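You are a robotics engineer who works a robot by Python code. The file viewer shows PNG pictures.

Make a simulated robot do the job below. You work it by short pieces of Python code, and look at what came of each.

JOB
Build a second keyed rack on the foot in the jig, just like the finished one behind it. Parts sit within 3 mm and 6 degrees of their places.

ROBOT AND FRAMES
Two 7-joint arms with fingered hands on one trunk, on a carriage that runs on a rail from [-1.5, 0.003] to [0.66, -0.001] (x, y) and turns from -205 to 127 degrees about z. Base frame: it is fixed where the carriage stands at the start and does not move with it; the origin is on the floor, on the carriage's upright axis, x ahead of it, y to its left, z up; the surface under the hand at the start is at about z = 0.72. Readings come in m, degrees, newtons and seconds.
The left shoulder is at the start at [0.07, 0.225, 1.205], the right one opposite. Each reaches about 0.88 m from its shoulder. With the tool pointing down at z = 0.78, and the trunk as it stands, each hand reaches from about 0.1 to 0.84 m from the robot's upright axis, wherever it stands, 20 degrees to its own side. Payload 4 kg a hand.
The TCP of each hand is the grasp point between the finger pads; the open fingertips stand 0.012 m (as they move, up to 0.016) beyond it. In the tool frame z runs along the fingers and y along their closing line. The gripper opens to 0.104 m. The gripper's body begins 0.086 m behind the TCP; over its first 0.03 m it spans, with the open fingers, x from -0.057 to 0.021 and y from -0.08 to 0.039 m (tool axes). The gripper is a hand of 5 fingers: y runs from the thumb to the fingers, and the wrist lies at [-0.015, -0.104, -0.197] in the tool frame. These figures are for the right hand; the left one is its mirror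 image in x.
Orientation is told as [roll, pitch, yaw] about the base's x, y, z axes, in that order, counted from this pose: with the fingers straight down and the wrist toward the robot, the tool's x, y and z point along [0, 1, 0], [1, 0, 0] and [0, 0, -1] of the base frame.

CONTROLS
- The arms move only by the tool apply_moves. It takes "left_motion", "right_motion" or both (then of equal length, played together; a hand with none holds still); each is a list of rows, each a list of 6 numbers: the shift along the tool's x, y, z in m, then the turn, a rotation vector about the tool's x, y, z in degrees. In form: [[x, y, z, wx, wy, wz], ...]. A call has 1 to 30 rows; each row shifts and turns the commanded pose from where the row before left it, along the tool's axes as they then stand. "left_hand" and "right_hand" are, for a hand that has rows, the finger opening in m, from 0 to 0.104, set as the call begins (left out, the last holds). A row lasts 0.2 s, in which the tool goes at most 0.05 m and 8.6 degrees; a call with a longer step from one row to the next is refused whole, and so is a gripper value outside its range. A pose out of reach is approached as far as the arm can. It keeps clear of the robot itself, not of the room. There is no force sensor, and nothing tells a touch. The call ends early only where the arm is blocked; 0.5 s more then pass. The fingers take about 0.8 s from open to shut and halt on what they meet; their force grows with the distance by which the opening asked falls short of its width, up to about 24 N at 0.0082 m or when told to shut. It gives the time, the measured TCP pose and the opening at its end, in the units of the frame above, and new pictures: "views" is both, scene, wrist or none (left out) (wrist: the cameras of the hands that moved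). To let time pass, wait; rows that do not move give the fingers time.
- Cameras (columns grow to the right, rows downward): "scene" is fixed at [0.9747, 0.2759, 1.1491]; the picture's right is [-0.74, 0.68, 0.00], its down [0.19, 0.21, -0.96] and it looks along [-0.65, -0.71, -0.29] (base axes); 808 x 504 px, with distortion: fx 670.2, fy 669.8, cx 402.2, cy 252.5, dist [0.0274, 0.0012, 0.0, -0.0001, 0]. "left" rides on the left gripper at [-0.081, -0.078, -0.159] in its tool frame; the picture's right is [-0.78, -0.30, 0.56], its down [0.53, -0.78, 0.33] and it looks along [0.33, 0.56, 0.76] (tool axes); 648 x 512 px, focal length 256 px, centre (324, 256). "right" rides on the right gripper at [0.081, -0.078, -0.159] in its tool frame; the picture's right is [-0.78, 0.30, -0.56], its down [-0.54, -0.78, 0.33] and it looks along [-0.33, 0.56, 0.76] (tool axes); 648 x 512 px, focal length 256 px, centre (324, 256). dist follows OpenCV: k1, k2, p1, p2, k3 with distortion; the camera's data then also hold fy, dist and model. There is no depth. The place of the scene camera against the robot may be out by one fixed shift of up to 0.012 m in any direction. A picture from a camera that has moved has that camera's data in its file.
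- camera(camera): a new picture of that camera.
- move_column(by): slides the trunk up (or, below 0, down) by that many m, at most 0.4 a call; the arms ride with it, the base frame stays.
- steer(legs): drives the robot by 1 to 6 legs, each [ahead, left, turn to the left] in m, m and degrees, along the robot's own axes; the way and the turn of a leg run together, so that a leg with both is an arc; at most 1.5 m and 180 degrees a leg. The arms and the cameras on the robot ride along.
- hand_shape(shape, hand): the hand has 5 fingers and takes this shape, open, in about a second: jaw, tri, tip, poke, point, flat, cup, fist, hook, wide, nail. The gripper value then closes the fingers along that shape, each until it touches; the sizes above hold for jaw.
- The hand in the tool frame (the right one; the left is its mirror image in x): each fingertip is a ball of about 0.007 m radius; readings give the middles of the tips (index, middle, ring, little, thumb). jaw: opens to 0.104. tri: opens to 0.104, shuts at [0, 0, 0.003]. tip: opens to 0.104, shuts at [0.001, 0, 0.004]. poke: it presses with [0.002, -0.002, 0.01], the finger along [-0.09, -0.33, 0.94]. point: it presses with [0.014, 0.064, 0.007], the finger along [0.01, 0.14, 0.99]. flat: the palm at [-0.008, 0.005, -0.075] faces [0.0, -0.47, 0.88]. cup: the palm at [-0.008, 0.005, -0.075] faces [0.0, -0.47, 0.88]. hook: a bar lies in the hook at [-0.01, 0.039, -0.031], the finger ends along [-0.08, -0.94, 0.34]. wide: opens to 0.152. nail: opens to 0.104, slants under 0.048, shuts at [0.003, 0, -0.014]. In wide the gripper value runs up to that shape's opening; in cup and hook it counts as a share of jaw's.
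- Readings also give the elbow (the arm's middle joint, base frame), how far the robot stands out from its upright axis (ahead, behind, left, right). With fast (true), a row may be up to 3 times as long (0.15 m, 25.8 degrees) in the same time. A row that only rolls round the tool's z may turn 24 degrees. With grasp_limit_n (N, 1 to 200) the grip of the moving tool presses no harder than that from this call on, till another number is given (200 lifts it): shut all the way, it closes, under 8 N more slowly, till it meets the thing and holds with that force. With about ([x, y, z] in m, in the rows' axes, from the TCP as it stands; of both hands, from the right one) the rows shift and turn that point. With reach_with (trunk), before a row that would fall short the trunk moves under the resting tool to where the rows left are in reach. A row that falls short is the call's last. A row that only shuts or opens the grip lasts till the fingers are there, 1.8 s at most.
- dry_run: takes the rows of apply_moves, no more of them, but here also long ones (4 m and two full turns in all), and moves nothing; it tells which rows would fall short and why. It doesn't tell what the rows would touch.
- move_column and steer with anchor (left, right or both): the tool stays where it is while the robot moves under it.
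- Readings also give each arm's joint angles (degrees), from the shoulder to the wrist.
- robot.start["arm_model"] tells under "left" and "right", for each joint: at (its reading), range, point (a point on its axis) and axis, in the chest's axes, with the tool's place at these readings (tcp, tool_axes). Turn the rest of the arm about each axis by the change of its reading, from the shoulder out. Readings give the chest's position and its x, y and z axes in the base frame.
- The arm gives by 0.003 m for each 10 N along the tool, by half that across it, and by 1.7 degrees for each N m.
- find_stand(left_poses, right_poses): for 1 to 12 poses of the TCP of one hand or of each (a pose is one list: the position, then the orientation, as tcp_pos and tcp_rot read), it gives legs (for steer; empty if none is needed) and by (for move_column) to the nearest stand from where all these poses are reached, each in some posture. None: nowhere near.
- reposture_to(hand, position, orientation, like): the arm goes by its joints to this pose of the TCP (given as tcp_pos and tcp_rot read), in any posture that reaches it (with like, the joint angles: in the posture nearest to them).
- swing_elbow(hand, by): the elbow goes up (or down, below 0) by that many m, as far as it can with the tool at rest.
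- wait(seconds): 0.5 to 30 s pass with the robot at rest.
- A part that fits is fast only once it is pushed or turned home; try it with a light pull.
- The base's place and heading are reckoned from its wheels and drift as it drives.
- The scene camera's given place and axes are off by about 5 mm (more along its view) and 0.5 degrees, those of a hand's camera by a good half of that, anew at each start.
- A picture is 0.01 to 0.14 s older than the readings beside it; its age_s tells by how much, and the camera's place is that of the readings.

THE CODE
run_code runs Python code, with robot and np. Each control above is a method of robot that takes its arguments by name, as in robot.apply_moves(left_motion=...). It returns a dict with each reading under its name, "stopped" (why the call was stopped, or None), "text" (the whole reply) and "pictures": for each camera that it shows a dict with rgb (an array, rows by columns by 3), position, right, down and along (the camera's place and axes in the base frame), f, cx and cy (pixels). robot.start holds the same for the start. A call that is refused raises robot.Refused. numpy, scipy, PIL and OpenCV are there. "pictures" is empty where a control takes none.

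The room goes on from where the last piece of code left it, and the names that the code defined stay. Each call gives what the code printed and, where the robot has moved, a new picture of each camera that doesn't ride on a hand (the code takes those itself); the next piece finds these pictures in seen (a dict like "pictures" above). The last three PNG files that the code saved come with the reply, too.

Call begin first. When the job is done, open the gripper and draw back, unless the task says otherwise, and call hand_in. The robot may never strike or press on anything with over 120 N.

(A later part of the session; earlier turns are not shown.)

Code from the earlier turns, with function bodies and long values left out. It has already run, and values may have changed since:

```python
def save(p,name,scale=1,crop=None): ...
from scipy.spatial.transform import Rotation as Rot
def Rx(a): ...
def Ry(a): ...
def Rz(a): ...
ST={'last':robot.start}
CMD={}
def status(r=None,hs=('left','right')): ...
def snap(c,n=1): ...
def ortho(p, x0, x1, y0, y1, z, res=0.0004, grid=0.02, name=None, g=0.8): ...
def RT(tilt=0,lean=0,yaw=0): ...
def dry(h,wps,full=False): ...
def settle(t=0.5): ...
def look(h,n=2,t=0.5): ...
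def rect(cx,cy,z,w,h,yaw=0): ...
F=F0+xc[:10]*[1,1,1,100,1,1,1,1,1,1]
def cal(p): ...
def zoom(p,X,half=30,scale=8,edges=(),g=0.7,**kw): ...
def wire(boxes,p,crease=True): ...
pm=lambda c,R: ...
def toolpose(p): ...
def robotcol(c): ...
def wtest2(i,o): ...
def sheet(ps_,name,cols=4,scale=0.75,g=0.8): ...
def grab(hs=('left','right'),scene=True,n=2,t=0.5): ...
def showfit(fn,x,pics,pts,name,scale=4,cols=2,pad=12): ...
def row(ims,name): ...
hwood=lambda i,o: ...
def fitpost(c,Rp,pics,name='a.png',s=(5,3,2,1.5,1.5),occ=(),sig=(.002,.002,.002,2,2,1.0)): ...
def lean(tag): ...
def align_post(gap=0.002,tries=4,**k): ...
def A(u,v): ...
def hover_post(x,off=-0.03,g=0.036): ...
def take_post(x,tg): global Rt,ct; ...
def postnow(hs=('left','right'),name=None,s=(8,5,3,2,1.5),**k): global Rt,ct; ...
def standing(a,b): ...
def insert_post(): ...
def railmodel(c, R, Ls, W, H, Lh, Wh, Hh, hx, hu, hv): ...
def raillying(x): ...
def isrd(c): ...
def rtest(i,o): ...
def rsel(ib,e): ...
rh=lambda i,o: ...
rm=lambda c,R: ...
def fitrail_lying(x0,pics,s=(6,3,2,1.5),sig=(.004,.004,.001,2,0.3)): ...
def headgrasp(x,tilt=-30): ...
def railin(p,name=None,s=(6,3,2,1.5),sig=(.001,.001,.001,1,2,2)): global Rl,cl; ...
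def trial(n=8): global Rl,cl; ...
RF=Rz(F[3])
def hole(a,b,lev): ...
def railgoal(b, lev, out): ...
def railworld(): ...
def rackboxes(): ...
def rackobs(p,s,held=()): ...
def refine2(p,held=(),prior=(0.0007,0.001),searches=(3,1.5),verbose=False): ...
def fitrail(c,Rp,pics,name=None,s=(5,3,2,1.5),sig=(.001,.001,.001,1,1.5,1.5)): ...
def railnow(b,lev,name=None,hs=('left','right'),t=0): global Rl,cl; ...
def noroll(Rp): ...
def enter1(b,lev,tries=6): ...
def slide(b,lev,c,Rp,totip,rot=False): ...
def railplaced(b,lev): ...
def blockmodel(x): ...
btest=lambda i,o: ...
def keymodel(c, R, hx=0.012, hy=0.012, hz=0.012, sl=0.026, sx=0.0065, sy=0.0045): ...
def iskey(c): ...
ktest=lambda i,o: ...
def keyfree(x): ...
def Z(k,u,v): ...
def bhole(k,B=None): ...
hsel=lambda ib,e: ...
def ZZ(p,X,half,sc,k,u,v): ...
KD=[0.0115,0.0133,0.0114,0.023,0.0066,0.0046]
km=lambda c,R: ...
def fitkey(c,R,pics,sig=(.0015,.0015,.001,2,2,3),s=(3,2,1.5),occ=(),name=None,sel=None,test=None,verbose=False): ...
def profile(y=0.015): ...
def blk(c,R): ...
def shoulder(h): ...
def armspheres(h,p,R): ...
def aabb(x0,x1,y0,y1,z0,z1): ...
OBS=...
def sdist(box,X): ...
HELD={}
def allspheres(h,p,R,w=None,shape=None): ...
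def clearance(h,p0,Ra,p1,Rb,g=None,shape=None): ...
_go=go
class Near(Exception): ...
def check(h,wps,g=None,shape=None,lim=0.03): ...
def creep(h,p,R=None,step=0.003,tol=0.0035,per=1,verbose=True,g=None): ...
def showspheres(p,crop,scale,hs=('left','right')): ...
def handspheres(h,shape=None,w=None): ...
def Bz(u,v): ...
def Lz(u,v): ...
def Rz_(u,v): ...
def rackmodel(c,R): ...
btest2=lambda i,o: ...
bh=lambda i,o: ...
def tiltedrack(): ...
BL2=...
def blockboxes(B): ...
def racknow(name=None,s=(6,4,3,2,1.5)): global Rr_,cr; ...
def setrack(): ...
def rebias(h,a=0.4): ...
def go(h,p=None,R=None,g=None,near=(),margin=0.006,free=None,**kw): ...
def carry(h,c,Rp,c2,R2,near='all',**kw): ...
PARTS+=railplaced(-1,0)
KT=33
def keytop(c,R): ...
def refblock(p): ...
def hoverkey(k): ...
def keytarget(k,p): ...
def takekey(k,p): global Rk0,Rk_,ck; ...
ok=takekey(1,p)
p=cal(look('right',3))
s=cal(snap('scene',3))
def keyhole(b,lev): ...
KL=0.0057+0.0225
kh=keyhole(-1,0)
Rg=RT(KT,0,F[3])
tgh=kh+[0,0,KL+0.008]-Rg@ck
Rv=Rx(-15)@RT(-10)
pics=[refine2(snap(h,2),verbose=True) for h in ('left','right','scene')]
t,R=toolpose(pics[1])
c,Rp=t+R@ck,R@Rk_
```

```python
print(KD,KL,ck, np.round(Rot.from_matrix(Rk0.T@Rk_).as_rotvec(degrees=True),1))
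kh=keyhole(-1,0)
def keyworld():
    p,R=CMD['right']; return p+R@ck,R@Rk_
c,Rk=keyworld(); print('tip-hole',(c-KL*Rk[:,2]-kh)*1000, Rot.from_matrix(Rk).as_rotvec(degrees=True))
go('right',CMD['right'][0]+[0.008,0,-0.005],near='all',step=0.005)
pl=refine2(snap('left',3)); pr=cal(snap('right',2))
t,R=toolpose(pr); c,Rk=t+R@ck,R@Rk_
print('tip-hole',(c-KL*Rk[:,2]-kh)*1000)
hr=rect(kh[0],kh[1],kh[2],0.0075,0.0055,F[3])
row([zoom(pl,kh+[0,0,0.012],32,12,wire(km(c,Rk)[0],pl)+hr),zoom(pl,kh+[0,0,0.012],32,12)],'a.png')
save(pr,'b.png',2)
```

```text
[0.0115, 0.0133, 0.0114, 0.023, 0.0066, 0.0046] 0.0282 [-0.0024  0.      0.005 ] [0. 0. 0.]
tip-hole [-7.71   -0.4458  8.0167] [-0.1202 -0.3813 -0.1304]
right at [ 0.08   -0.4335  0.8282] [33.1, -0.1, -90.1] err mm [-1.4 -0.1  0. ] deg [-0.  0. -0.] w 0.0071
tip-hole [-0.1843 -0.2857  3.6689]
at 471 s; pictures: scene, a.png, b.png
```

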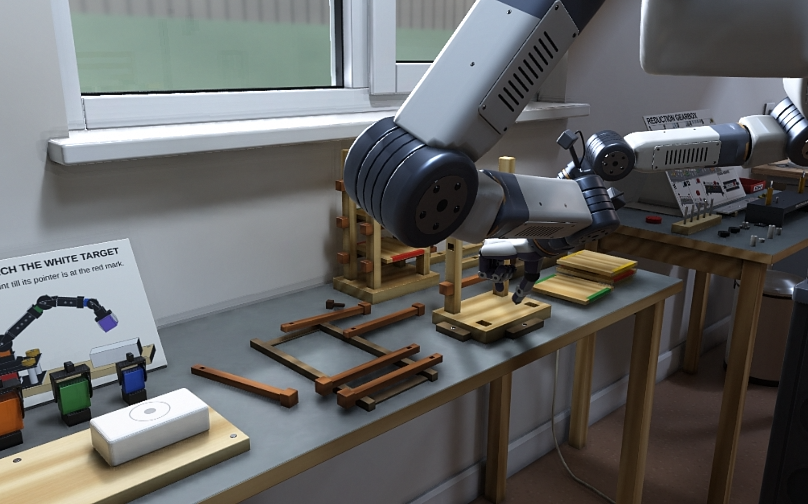

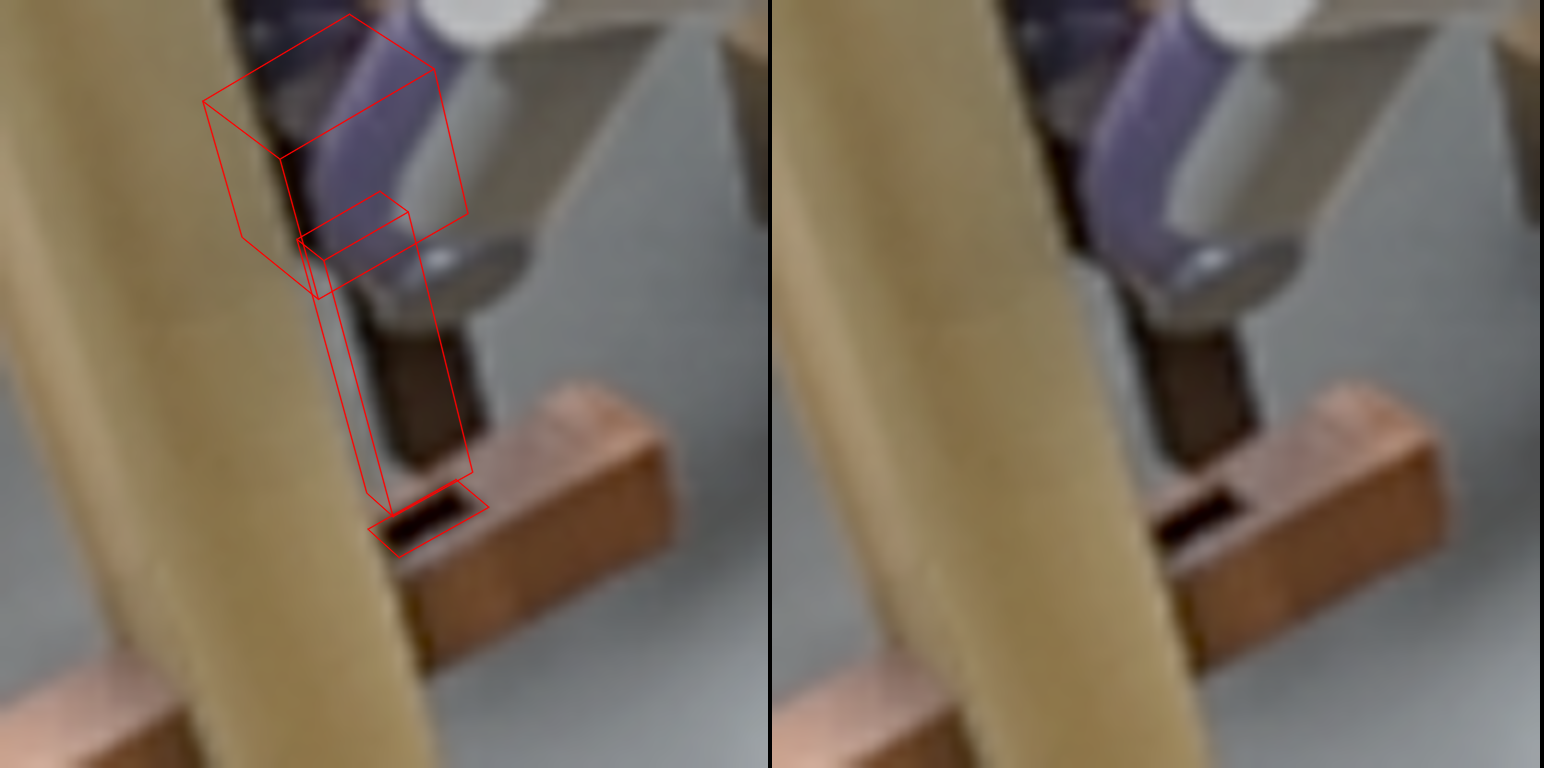

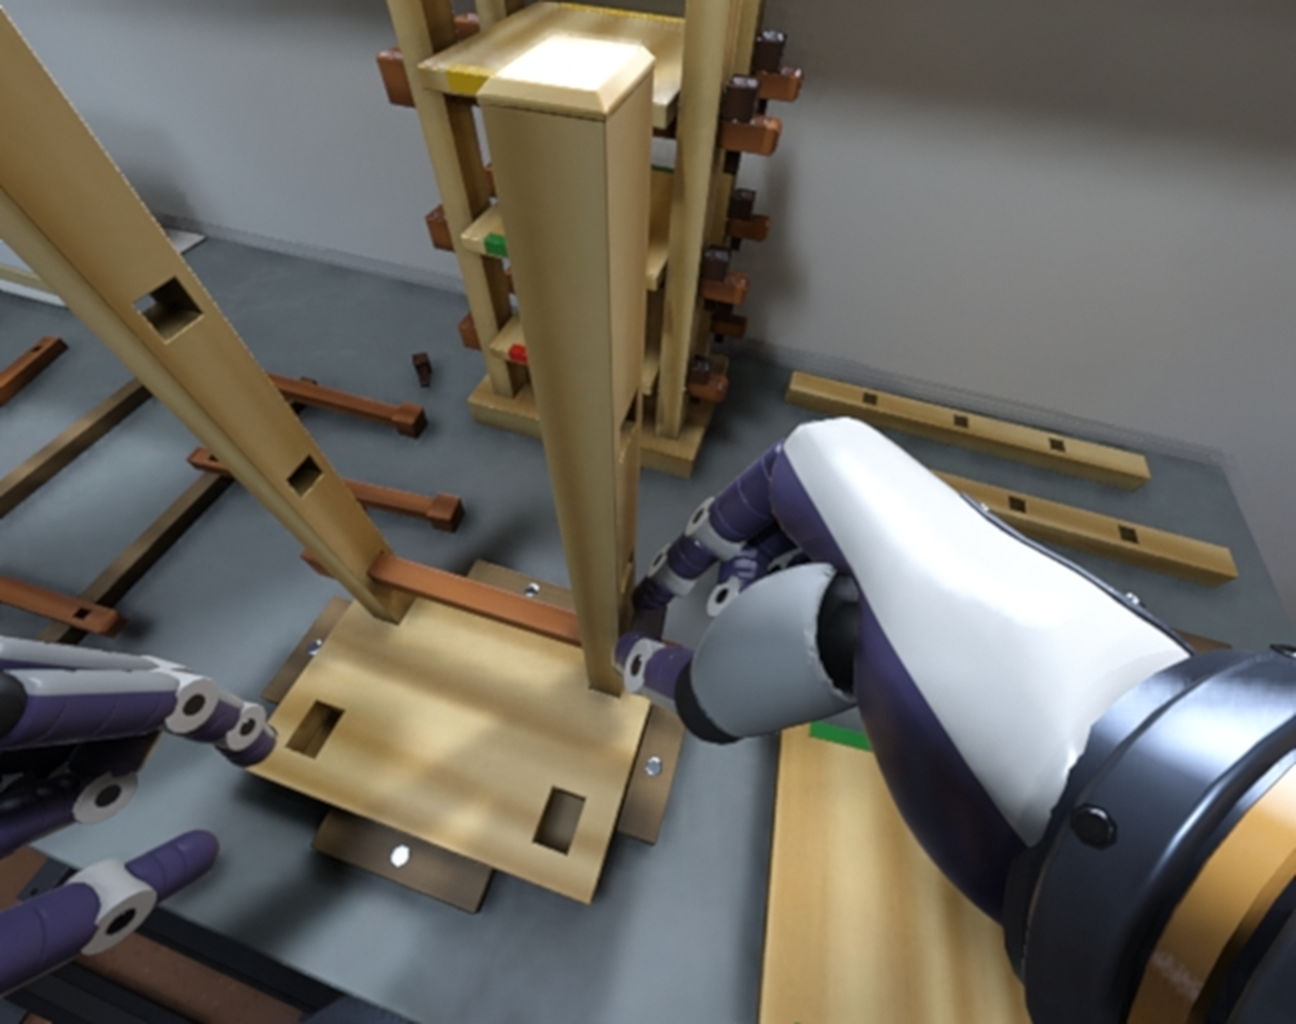

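```python
go('right',CMD['right'][0]+[-0.0035,0,0],near='all',step=0.005)
def keyview(name='a.png',kh_=None,half=32,sc=12):
    k_=kh if kh_ is None else kh_
    pl=refine2(snap('left',3)); pr=cal(snap('right',1))
    t,R=toolpose(pr); c,Rk=t+R@ck,R@Rk_
    print('tip-hole',np.round((c-KL*Rk[:,2]-k_)*1000,1),'cmd',np.round((keyworld()[0]-KL*keyworld()[1][:,2]-k_)*1000,1),'dcorr',np.round(pl.get('dcorr',np.zeros(6))*1000,1))
    hr=rect(k_[0],k_[1],k_[2],0.0075,0.0055,F[3])
    row([zoom(pl,k_+[0,0,0.012],half,sc,wire(km(c,Rk)[0],pl)+hr),zoom(pl,k_+[0,0,0.012],half,sc)],name)
    return pl,pr,c,Rk
pl,pr,c,Rk=keyview()
print(ST['last']['right_fingertips'])
```

```text
right at [ 0.0782 -0.4321  0.8292] [33.2, 0.0, -90.0] err mm [0.3 1.3 1. ] deg [ 0.1 -0.1  0.1] w 0.0072
tip-hole [-2.7  0.7  3.7] cmd [-3.2 -0.4  3. ] dcorr [-0.3 -0.5  0.1  0.4 -0.2  1.1]
[[0.0023, 0.0072, 0.0043], [-0.0089, -0.0027, -0.0543], [-0.0248, -0.006, -0.0621], [-0.0367, -0.0069, -0.067], [-0.0002, -0.0151, 0.0031]]
at 471 s; pictures: scene, a.png
```

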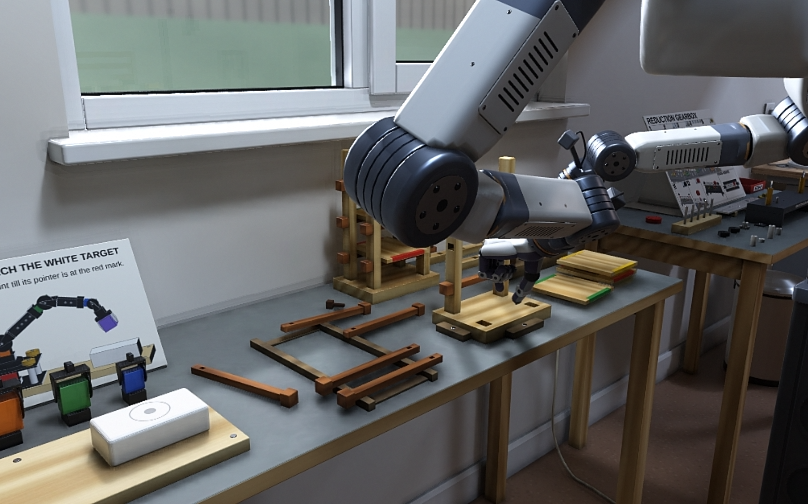

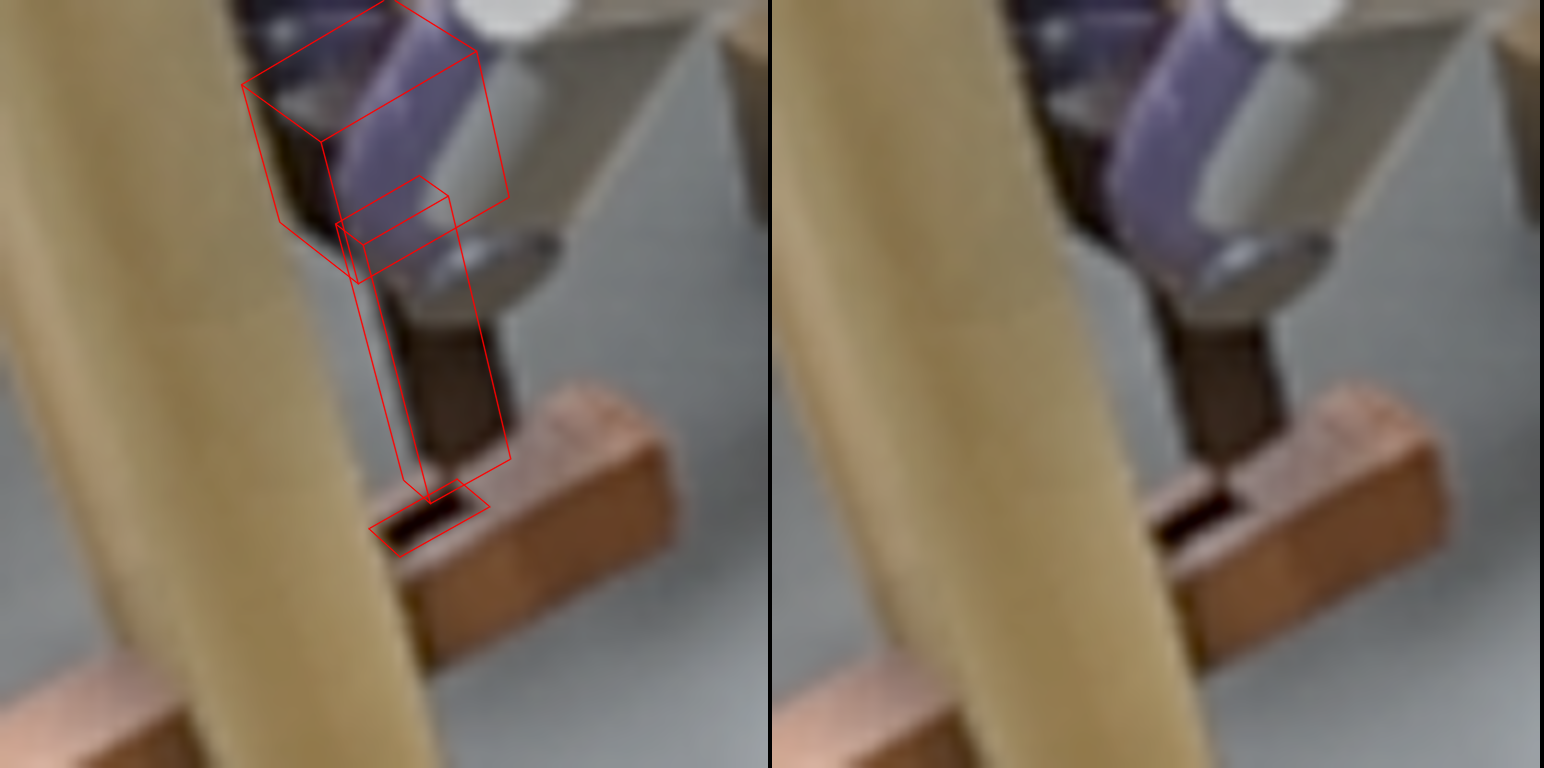

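```python
go('right',CMD['right'][0]+[-0.008,0,0.0],near='all',step=0.005)
pl=refine2(snap('left',4)); pr=refine2(snap('right',4))
t,R=toolpose(pr); ims=[]
for dy in (0,-0.002):
    c,Rk=t+R@(ck+[0,dy,0]),R@Rk_
    ims.append(zoom(pr,c,20,11,wire(km(c,Rk)[0],pr),g=0.45))
ims.append(zoom(pr,c,20,11,g=0.45))
row(ims,'a.png'); ims=[]
for dy in (0,-0.002):
    c,Rk=t+R@(ck+[0,dy,0]),R@Rk_
    ims.append(zoom(pl,c-[0,0,0.012],26,11,wire(km(c,Rk)[0],pl),g=0.45))
ims.append(zoom(pl,c-[0,0,0.012],26,11,g=0.45))
row(ims,'b.png'); print(pl['position'],pr['position'],t,CMD['right'][0],ST['last']['right_fingertips'])
```

```text
right at [ 0.0703 -0.4343  0.8279] [33.2, 0.0, -90.0] err mm [ 0.4 -0.9 -0.3] deg [ 0.1 -0.1  0.1] w 0.0072
[ 0.1528 -0.2161  0.9443] [ 0.0542 -0.3565  1.0042] [ 0.0688 -0.4331  0.8284] [ 0.0699 -0.4334  0.8282] [[0.0023, 0.0072, 0.0043], [-0.0089, -0.0027, -0.0543], [-0.0248, -0.006, -0.0621], [-0.0367, -0.0069, -0.067], [-0.0002, -0.0151, 0.0031]]
at 472 s; pictures: scene, a.png, b.png
```

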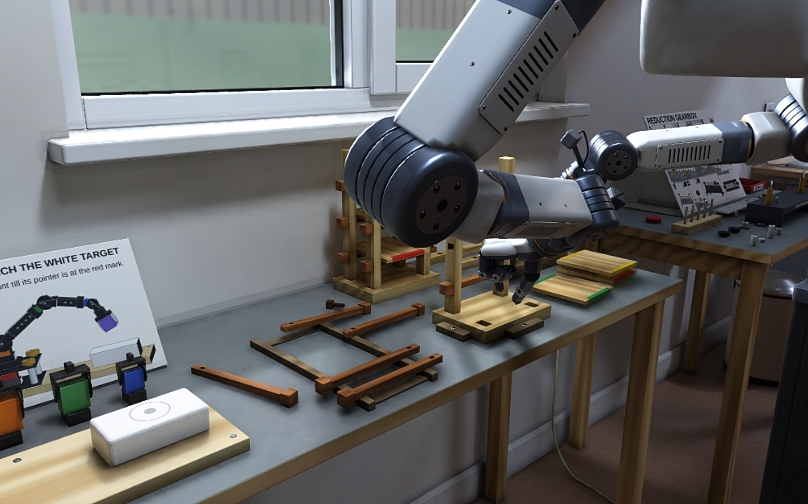

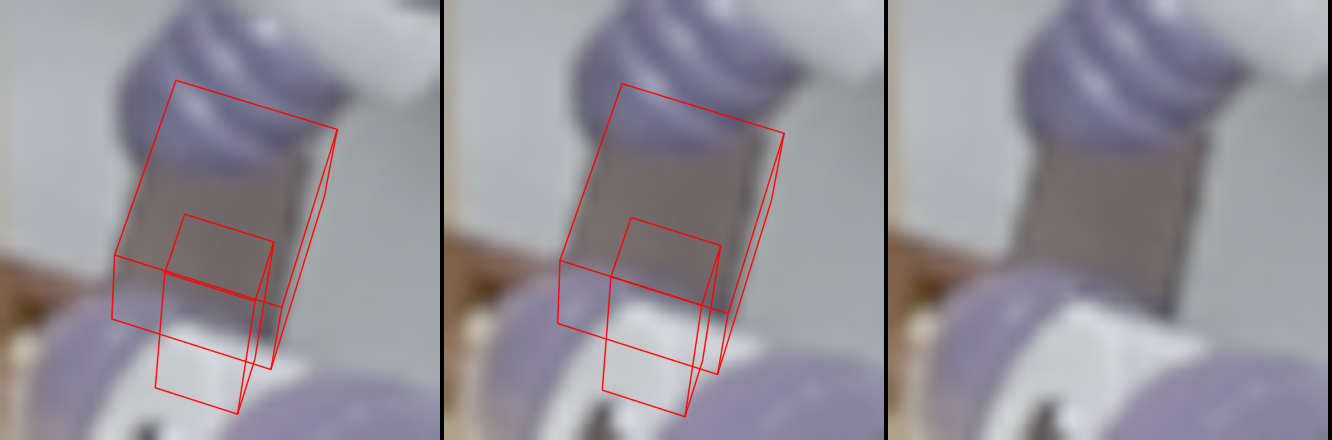

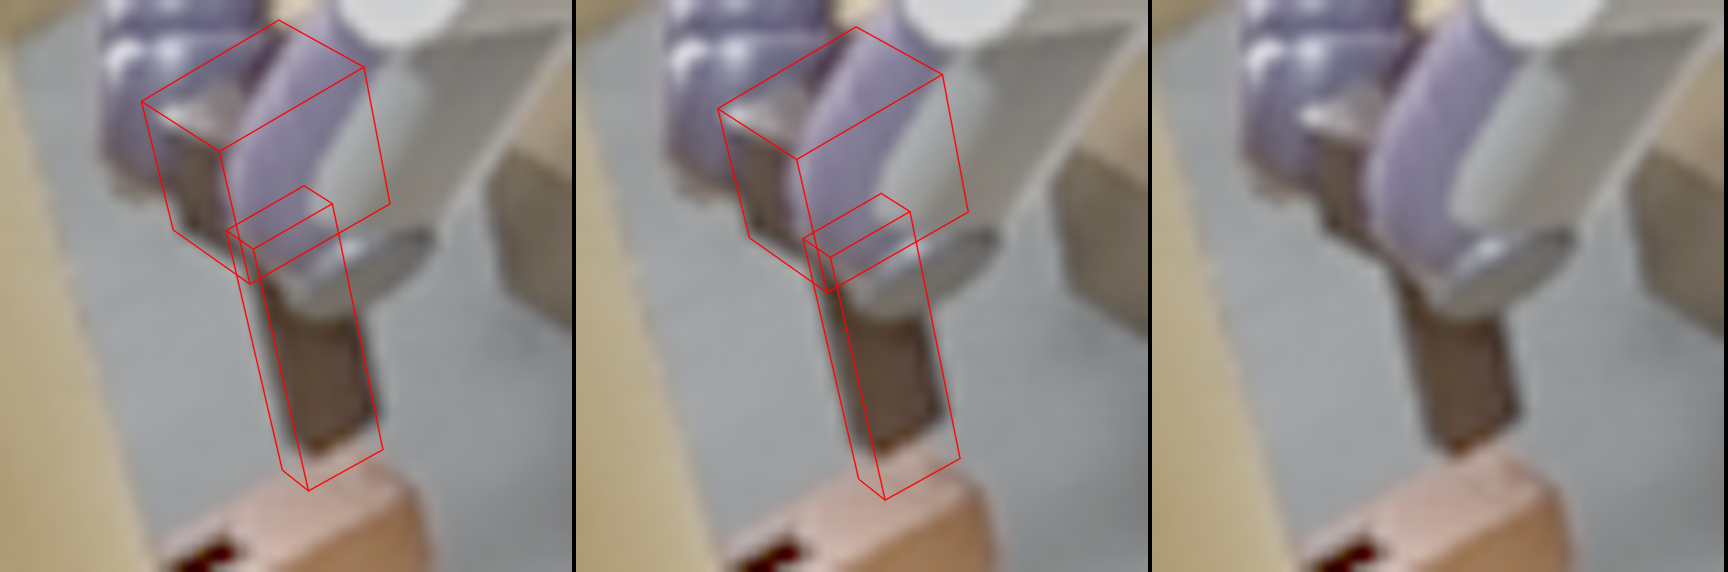

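```python
ck=ck+np.array([0,-0.002,0])+CMD['right'][1].T@np.array([0,0,0.0022]); KD[3]=0.021; KL=KD[2]/2+KD[3]
c,Rk=keyworld(); R2=Ry(-7)@RF
carry('right',c,Rk,kh+[-0.004,0,0.005]+KL*R2[:,2],R2,step=0.005)
c,Rk=keyworld()
carry('right',c,Rk,kh+[0.0003,0,0.003]+KL*R2[:,2],R2,step=0.004)
pl,pr,c,Rk=keyview()
print(ST['last']['right_fingertips'])
```

```text
right at [ 0.0724 -0.4348  0.8261] [39.6, 0.1, -90.1] err mm [-1.2  0.3 -0.1] deg [0.1 0.1 0. ] w 0.0072
right at [ 0.0785 -0.435   0.824 ] [39.7, 0.2, -90.2] err mm [ 0.6  0.1 -0.2] deg [ 0.2  0.  -0.1] w 0.0072
tip-hole [0.2 0.9 2.6] cmd [0.3 0.  3. ] dcorr [-0.3 -0.5  0.1  0.4 -0.2  1.1]
[[0.0023, 0.0072, 0.0043], [-0.0089, -0.0027, -0.0543], [-0.0248, -0.006, -0.0621], [-0.0367, -0.0069, -0.067], [-0.0002, -0.0151, 0.0031]]
at 474 s; pictures: scene, a.png
```

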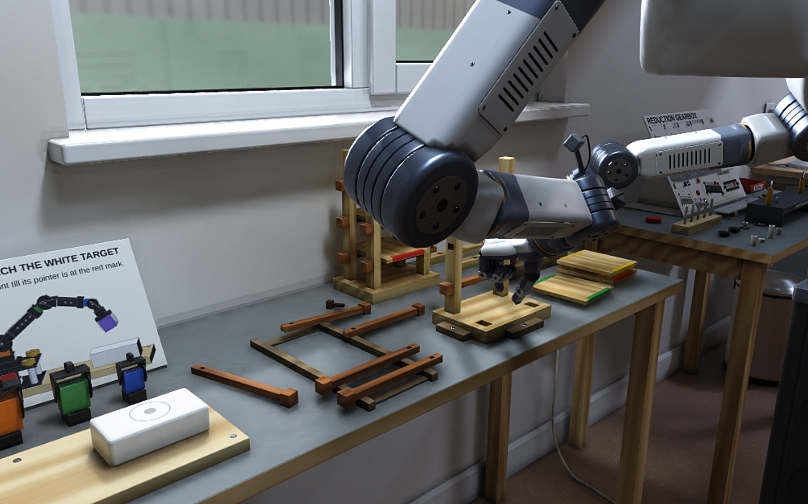

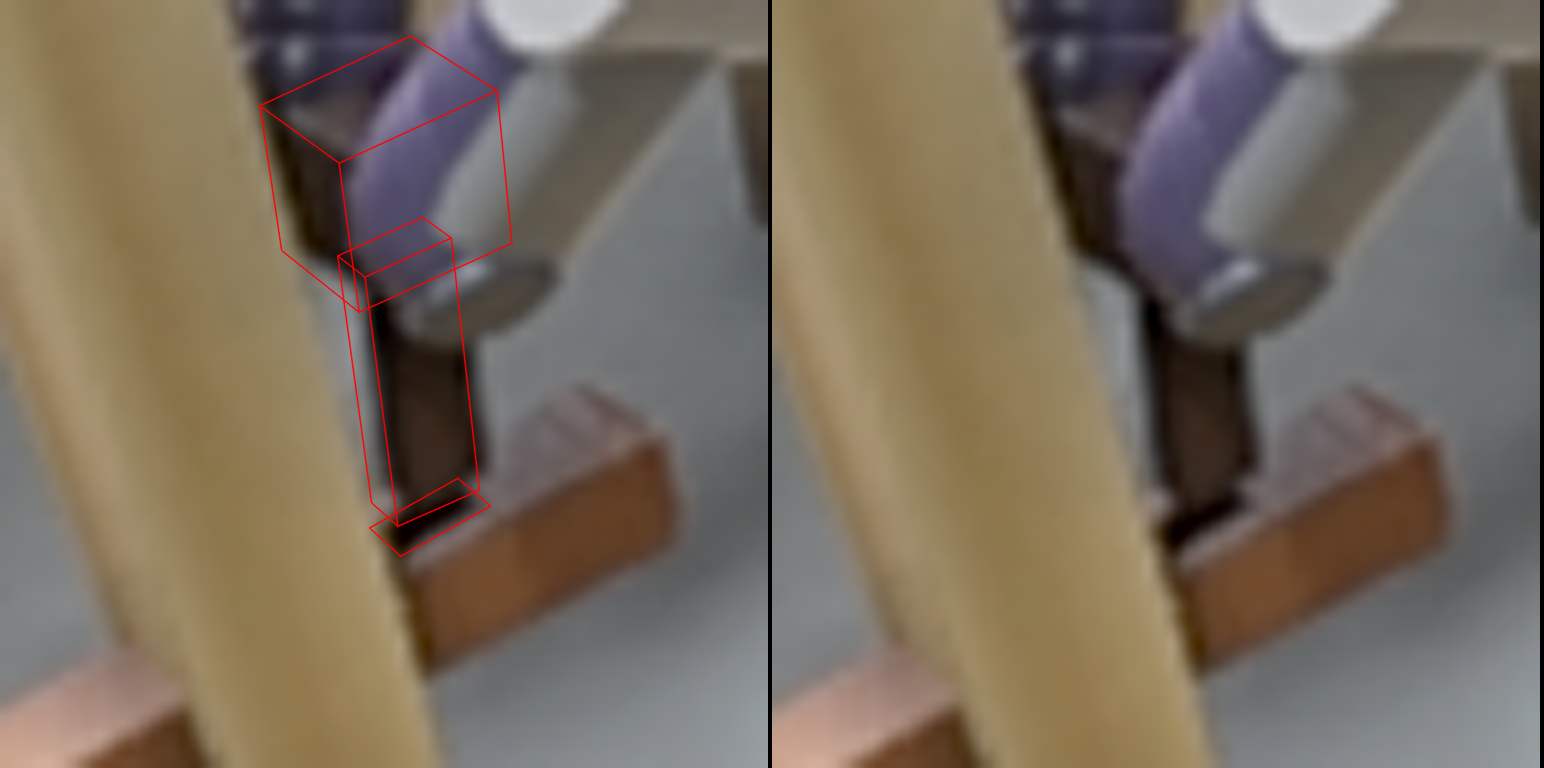

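```python
c,Rk=keyworld(); R2=Ry(-8.5)@RF
carry('right',c,Rk,kh+[0.0015,0,0.002]+KL*R2[:,2],R2,step=0.004)
pl,pr,c,Rk=keyview('b.png')
creep('right',CMD['right'][0]+[0,0,-0.006],step=0.002)
pl,pr,c,Rk=keyview()
print(ST['last']['right_fingertips'])
```

```text
right at [ 0.0781 -0.436   0.8231] [41.1, 0.2, -90.3] err mm [-0.3 -0.9  0.1] deg [ 0.2  0.1 -0.2] w 0.0072
tip-hole [ 1.2 -1.3  2.6] cmd [1.5 0.  2. ] dcorr [-0.4 -0.5 -0.   0.4 -0.2  1. ]
creep ok cmd [ 0.0784 -0.4351  0.817 ] meas [ 0.0774 -0.4353  0.8171] [41.2, 0.2, -90.1] lag mm [1.7 0.6 0.1]
tip-hole [ 0.8  0.4 -4. ] cmd [ 1.5  0.  -4. ] dcorr [-0.2 -0.5  0.1  0.4 -0.2  1.2]
[[0.0023, 0.0072, 0.0043], [-0.0089, -0.0027, -0.0543], [-0.0248, -0.006, -0.0621], [-0.0367, -0.0069, -0.067], [-0.0002, -0.0151, 0.0031]]
at 476 s; pictures: scene, b.png, a.png
```

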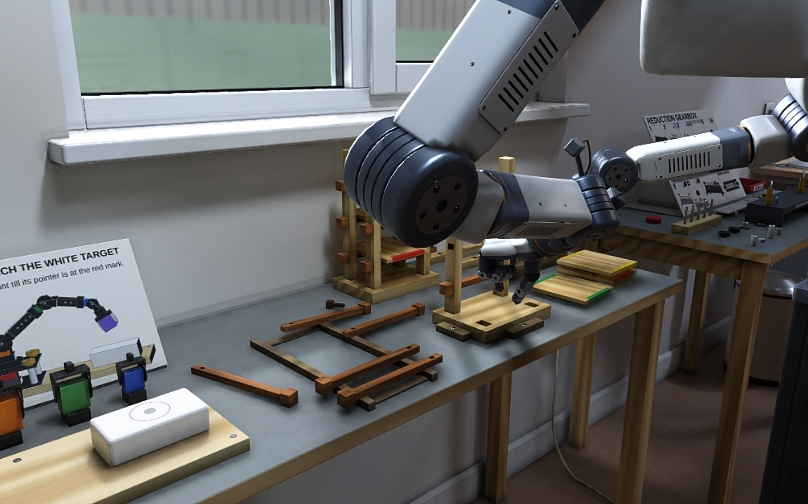

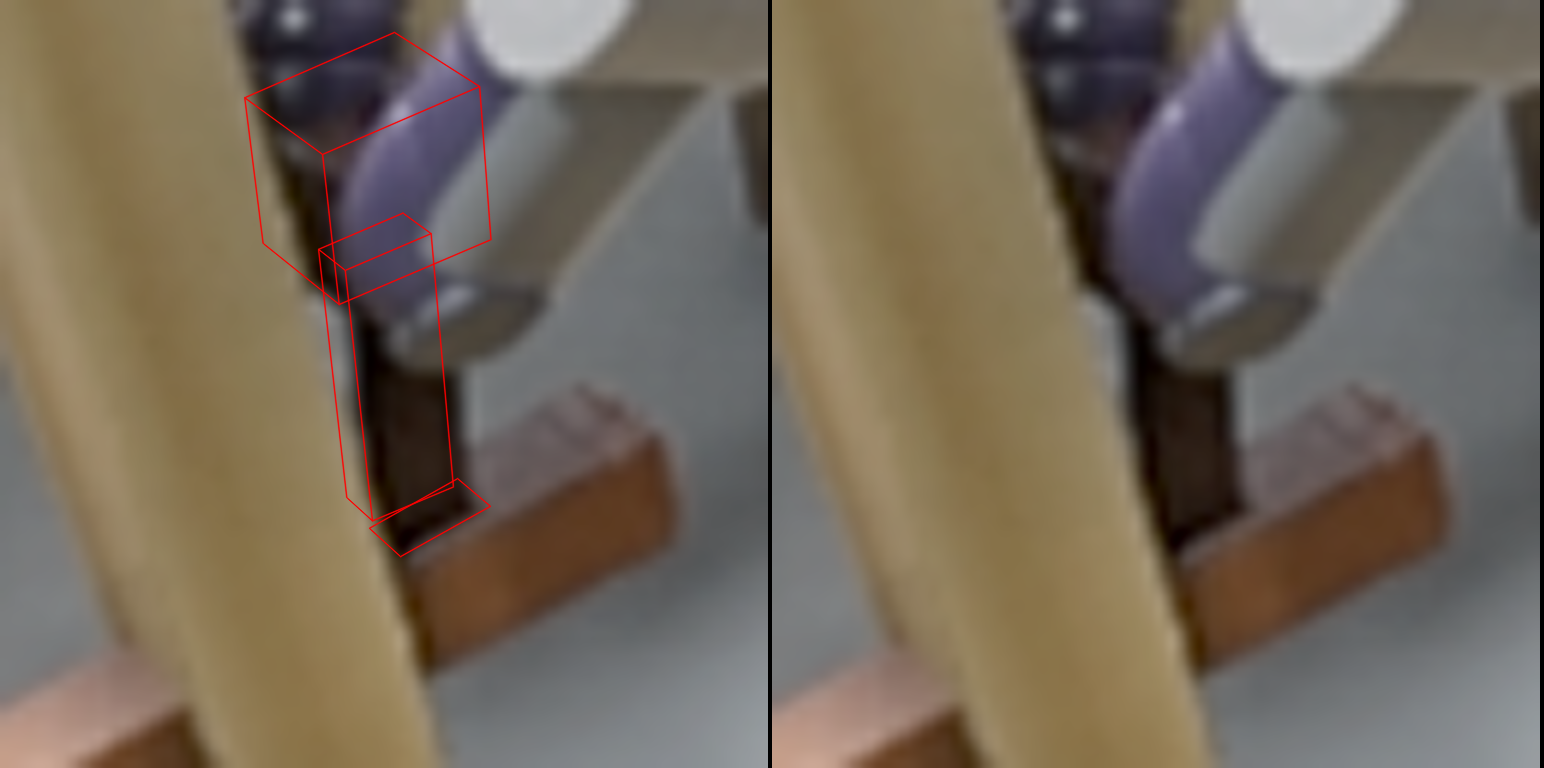

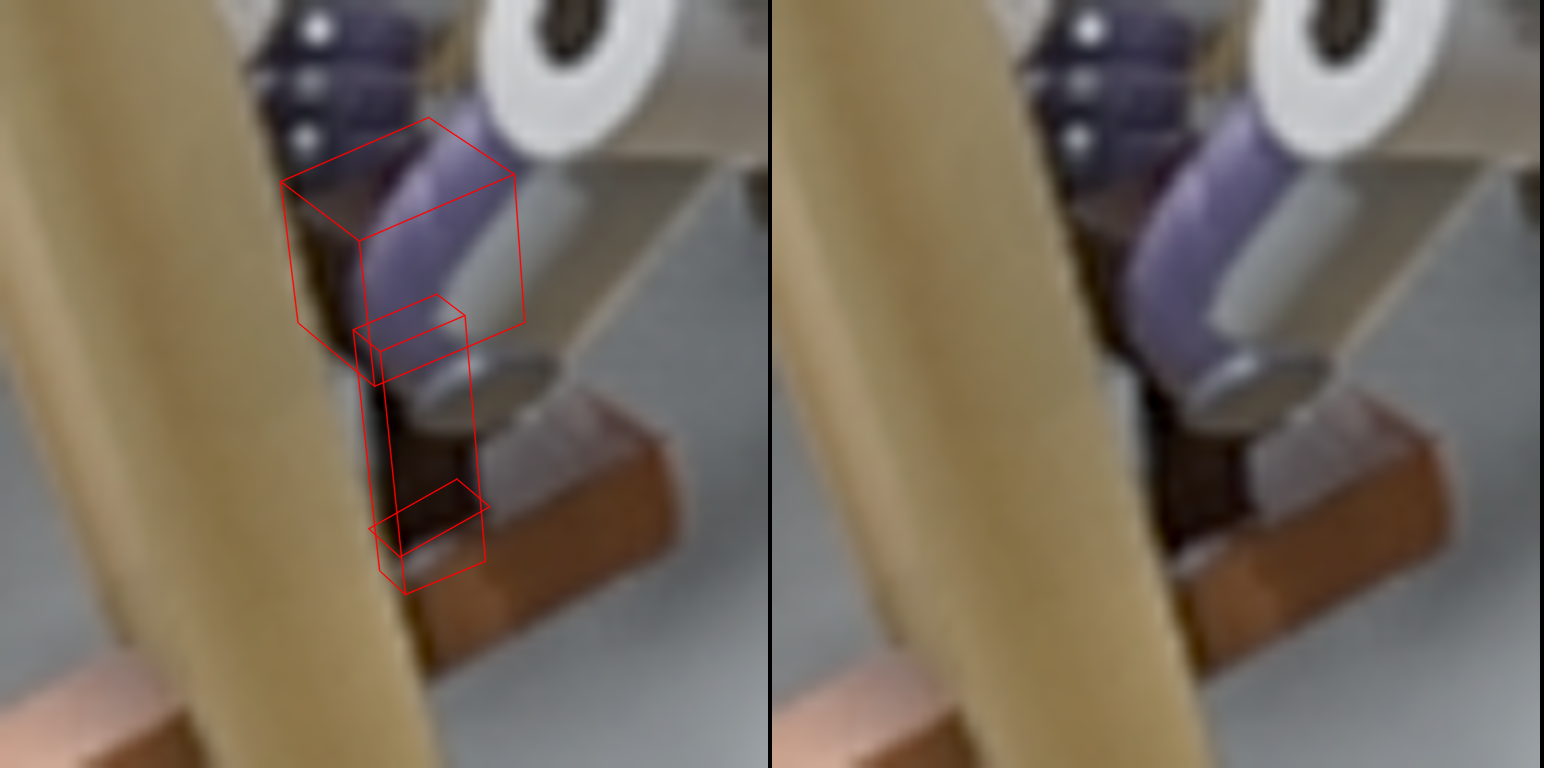

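```python
R2=Ry(-5)@RF; c,Rk=keyworld(); p,R=CMD['right']; dR=R2@Rk.T
c2=kh+[0.001,0,0]+(KL-0.010)*R2[:,2]
creep('right',c2+dR@(p-c),dR@R,step=0.002)
pl,pr,c,Rk=keyview()
print(ST['last']['right_fingertips'])
```

```text
creep ok cmd [ 0.0805 -0.4351  0.8113] meas [ 0.0801 -0.4351  0.8126] [37.9, 0.0, -90.4] lag mm [1.1 0.9 0.9 1.3]
tip-hole [ 1.7  0.  -8.4] cmd [  1.9   0.  -10. ] dcorr [-0.3 -0.5  0.   0.4 -0.3  1.2]
[[0.0023, 0.0072, 0.0043], [-0.0089, -0.0027, -0.0543], [-0.0248, -0.006, -0.0621], [-0.0367, -0.0069, -0.067], [0.0013, -0.0153, 0.0031]]
at 478 s; pictures: scene, a.png
```

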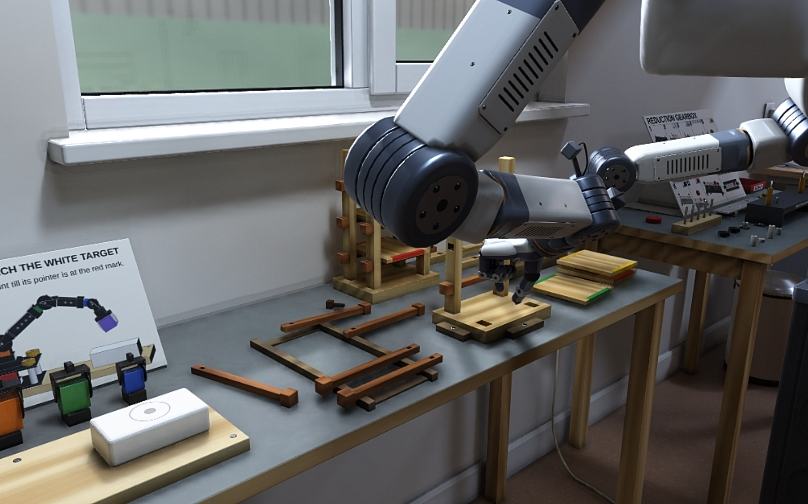

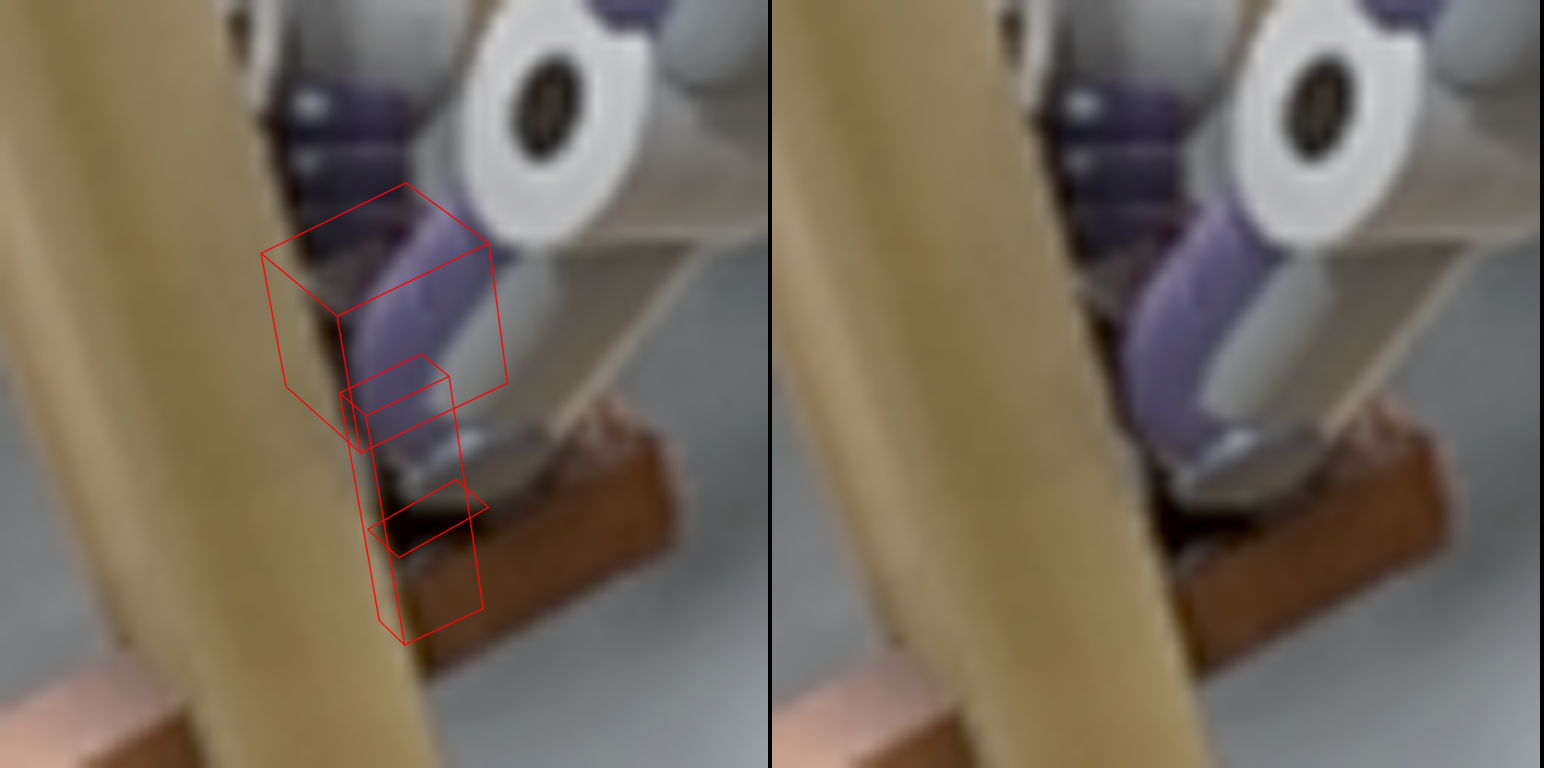

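```python
_go('right',CMD['right'][0]+[-0.0015,0,0.0005],g=0.022,hold=4)
_go('right',CMD['right'][0]+[-0.012,0,0.004],step=0.005)
_go('right',CMD['right'][0]+[-0.012,0,0.008],step=0.01)
pl=refine2(snap('left',3)); pr=refine2(snap('right',3))
kc=kh+[0,0,KD[2]/2]
row([zoom(pl,kh,32,9,wire(km(kc,RF)[0],pl),g=0.55),zoom(pl,kh,32,9,g=0.55),zoom(pr,kh,32,9,wire(km(kc,RF)[0],pr),g=0.55)],'a.png')
```

```text
right at [ 0.0789 -0.4357  0.8127] [37.9, 0.0, -90.3] err mm [-0.1 -0.6  0.9] deg [-0.  -0.2 -0.2] w 0.0217
right at [ 0.0669 -0.435   0.8173] [38.0, 0.0, -90.2] err mm [-0.1  0.1  1.5] deg [-0.  -0.3 -0.1] w 0.0217
right at [ 0.0542 -0.434   0.8249] [37.9, 0.0, -90.2] err mm [-0.8  1.1  1.1] deg [-0.  -0.2 -0.1] w 0.0217
at 482 s; pictures: scene, a.png
```

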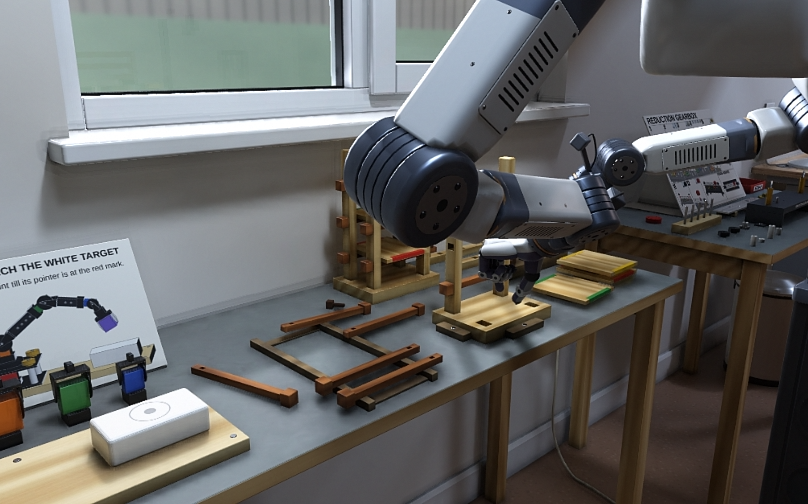

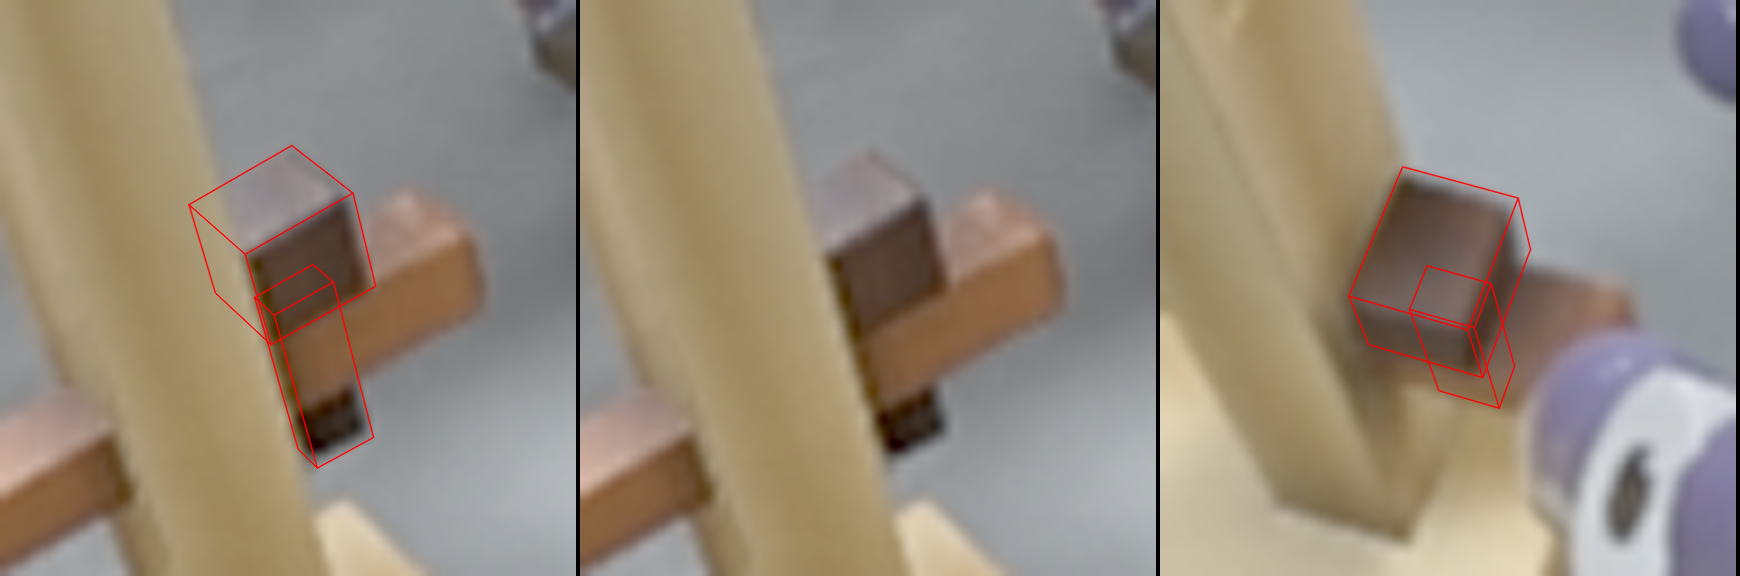

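```python
KD[0],KD[1],KD[2]=0.0108,0.0124,0.0108; KL=KD[2]/2+KD[3]
def keyplaced(b,lev): return km(keyhole(b,lev)+[0,0,KD[2]/2],RF)[0]
PARTS+=keyplaced(-1,0); setrack()
for k,v in OBS.items():
    print(k,[(np.round(b[0],3).tolist(),np.round(b[2],3).tolist()) for b in v])
print(HELD)
```

```text
table [([0.66, -0.506, 0.705], [0.94, 0.226, 0.015])]
wall [([0.0, -0.822, 1.0], [2.0, 0.078, 1.0])]
sill [([0.105, -0.721, 1.018], [0.605, 0.029, 0.017])]
model [([0.179, -0.643, 0.732], [0.086, 0.06, 0.012]), ([0.174, -0.642, 0.844], [0.092, 0.058, 0.1]), ([0.179, -0.643, 0.864], [0.071, 0.046, 0.12])]
poster [([0.766, -0.66, 0.75], [0.134, 0.07, 0.03]), ([0.766, -0.675, 0.808], [0.134, 0.055, 0.027]), ([0.766, -0.69, 0.863], [0.134, 0.04, 0.029])]
board [([0.875, -0.42, 0.748], [0.225, 0.1, 0.028])]
rack [([0.159, -0.399, 0.731], [0.085, 0.058, 0.011]), ([0.221, -0.434, 0.854], [0.13, 0.011, 0.008]), ([0.097, -0.433, 0.854], [0.13, 0.011, 0.008]), ([0.16, -0.399, 0.727], [0.104, 0.03, 0.007]), ([0.16, -0.399, 0.727], [0.041, 0.076, 0.007])]
block [([-0.11, -0.535, 0.733], [0.109, 0.021, 0.013]), ([-0.11, -0.535, 0.752], [0.097, 0.007, 0.006])]
rails [([0.436, -0.329, 0.738], [0.083, 0.006, 0.005]), ([0.526, -0.327, 0.738], [0.008, 0.009, 0.009]), ([0.437, -0.375, 0.737], [0.083, 0.006, 0.005]), ([0.528, -0.372, 0.737], [0.008, 0.009, 0.009]), ([0.324, -0.492, 0.734], [0.083, 0.006, 0.005]), ([0.234, -0.5, 0.73], [0.008, 0.009, 0.009]), ([0.39, -0.56, 0.737], [0.083, 0.006, 0.005]), ([0.3, -0.566, 0.729], [0.008, 0.009, 0.009]), ([0.594, -0.475, 0.728], [0.083, 0.006, 0.005]), ([0.57, -0.388, 0.73], [0.008, 0.009, 0.009])]
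tray [([0.45, -0.438, 0.726], [0.066, 0.133, 0.006])]
shelves [([-0.118, -0.392, 0.738], [0.128, 0.077, 0.019])]
posts [([-0.122, -0.626, 0.727], [0.13, 0.011, 0.008]), ([-0.088, -0.698, 0.727], [0.13, 0.011, 0.008])]
rail [([0.146, -0.433, 0.786], [0.083, 0.006, 0.005]), ([0.237, -0.434, 0.786], [0.008, 0.009, 0.009]), ([0.082, -0.433, 0.797], [0.005, 0.006, 0.005]), ([0.082, -0.433, 0.781], [0.003, 0.002, 0.01])]
{'right': None}
at 482 s; pictures: none, as the robot has not moved
```

```python
print('left pick'); 
dry('left',[((0.30,-0.33,0.86),RT(-10)),((0.34,-0.45,0.85),RT(-10,0,-56)),((0.328,-0.625,0.80),RT(-10,0,-56)),((0.328,-0.625,0.731),RT(-10,0,-56))],True) 
print('left stand in rail 0')
for tl in (80,70,60):
    dry('left',[((0.30,-0.33,0.86),RT(-10)),((0.37,-0.35,0.85),RT(0,0,-90)),((0.37,-0.33,0.80),RT(tl,0,-90)),((0.371,-0.331,0.755),RT(tl,0,-90))])
print('right')
dry('right',[((0.0,-0.36,0.85),RT(0)),((0.16,-0.36,0.83),RT(-45,0,45)),((0.16,-0.37,0.752),RT(-45,0,45))])
dry('right',[((0.0,-0.36,0.85),RT(0)),((-0.2,-0.45,0.85),RT(0,0,-90)),((-0.2,-0.536,0.76),RT(45,0,-90))])
dry('right',[((0.0,-0.36,0.85),RT(0)),((-0.2,-0.45,0.85),RT(0,0,90)),((-0.2,-0.536,0.76),RT(-45,0,90))])
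dry('right',[((0.0,-0.34,0.85),RT(33)),((0.37,-0.33,0.80),RT(33)),((0.37,-0.33,0.755),RT(33))])
```

```text
left pick
every row is in reach
left fingertips at the last pose, as now bent (base frame): [[0.313, -0.634, 0.726], [0.34, -0.637, 0.775], [0.352, -0.65, 0.78], [0.36, -0.66, 0.784], [0.342, -0.615, 0.727]]
left stand in rail 0
every row is in reach
every row is in reach
every row is in reach
right
right hand would fall short: row 3 (row 3: the arm would meet the other arm; short by 0.076 m and 1.0 degrees; the last pose is in reach with the trunk moved by 0.05 m; with reach_with the robot looks for a place from which the rows are in reach)
every row is in reach
every row is in reach
right hand would fall short: row 2, 3 (row 2: the arm would meet the other arm; short by 0.083 m and 0.0 degrees; the last pose is in reach with the trunk moved by 0.1 m; with reach_with the robot looks for a place from which the rows are in reach)
at 482 s; pictures: scene
```

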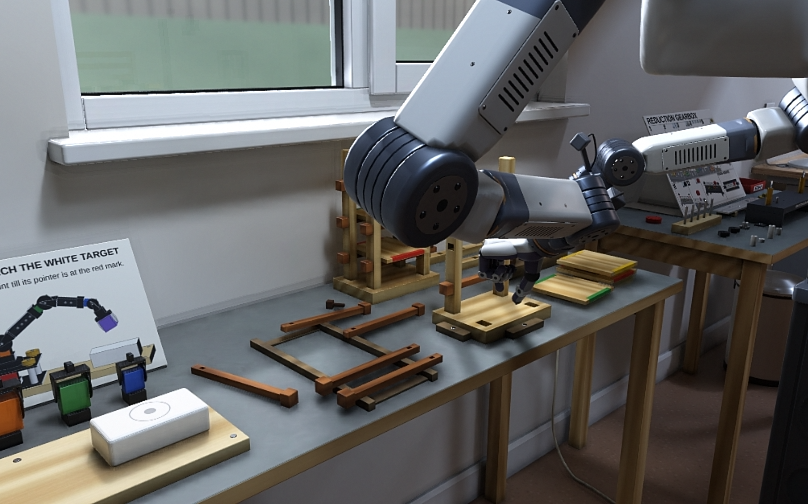

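```python
go('right',(0.02,-0.42,0.85),RT(33),quiet=True)
wps=[((0.30,-0.33,0.84),RT(-10)),((0.36,-0.45,0.83),RT(-10,0,-56)),((0.335,-0.615,0.79),RT(-10,0,-56)),((0.328,-0.625,0.731),RT(-10,0,-56))]
check('left',wps,g=0.024)
for p_,R_ in wps[:3]: go('left',p_,R_,g=0.024,quiet=True)
status(hs=('left',))
p=cal(look('left',3))
row([zoom(p,(0.328,-0.62,0.726),40,10,g=0.55)],'a.png'); save(p,'b.png',2)
ortho(p,0.29,0.36,-0.655,-0.58,0.729,res=0.0001,grid=0.01,name='c.png',g=0.55)
```

```text
[ 0.3  -0.33  0.84] {}
[ 0.36 -0.45  0.83] {}
[ 0.335 -0.615  0.79 ] {'model': (np.float64(29.8), 1.0, 3)}
[ 0.328 -0.625  0.731] {'table': (np.float64(0.2), 1.0, 0), 'model': (np.float64(22.8), 1.0, 3)}
left [0.3356, -0.6159, 0.7921] [-9.8, -0.4, -146.3] w 0.0211 J [49.3, 28.3, -66.6, 48.5, 100.9, -48.7, -55.4] el [0.5274, -0.3116, 1.1076]
t 488.5 base [0.166, -0.0007, -90.4] chest [0.1621, 0.0, 1.304] stopped None
at 489 s; pictures: scene, a.png, b.png, c.png
```

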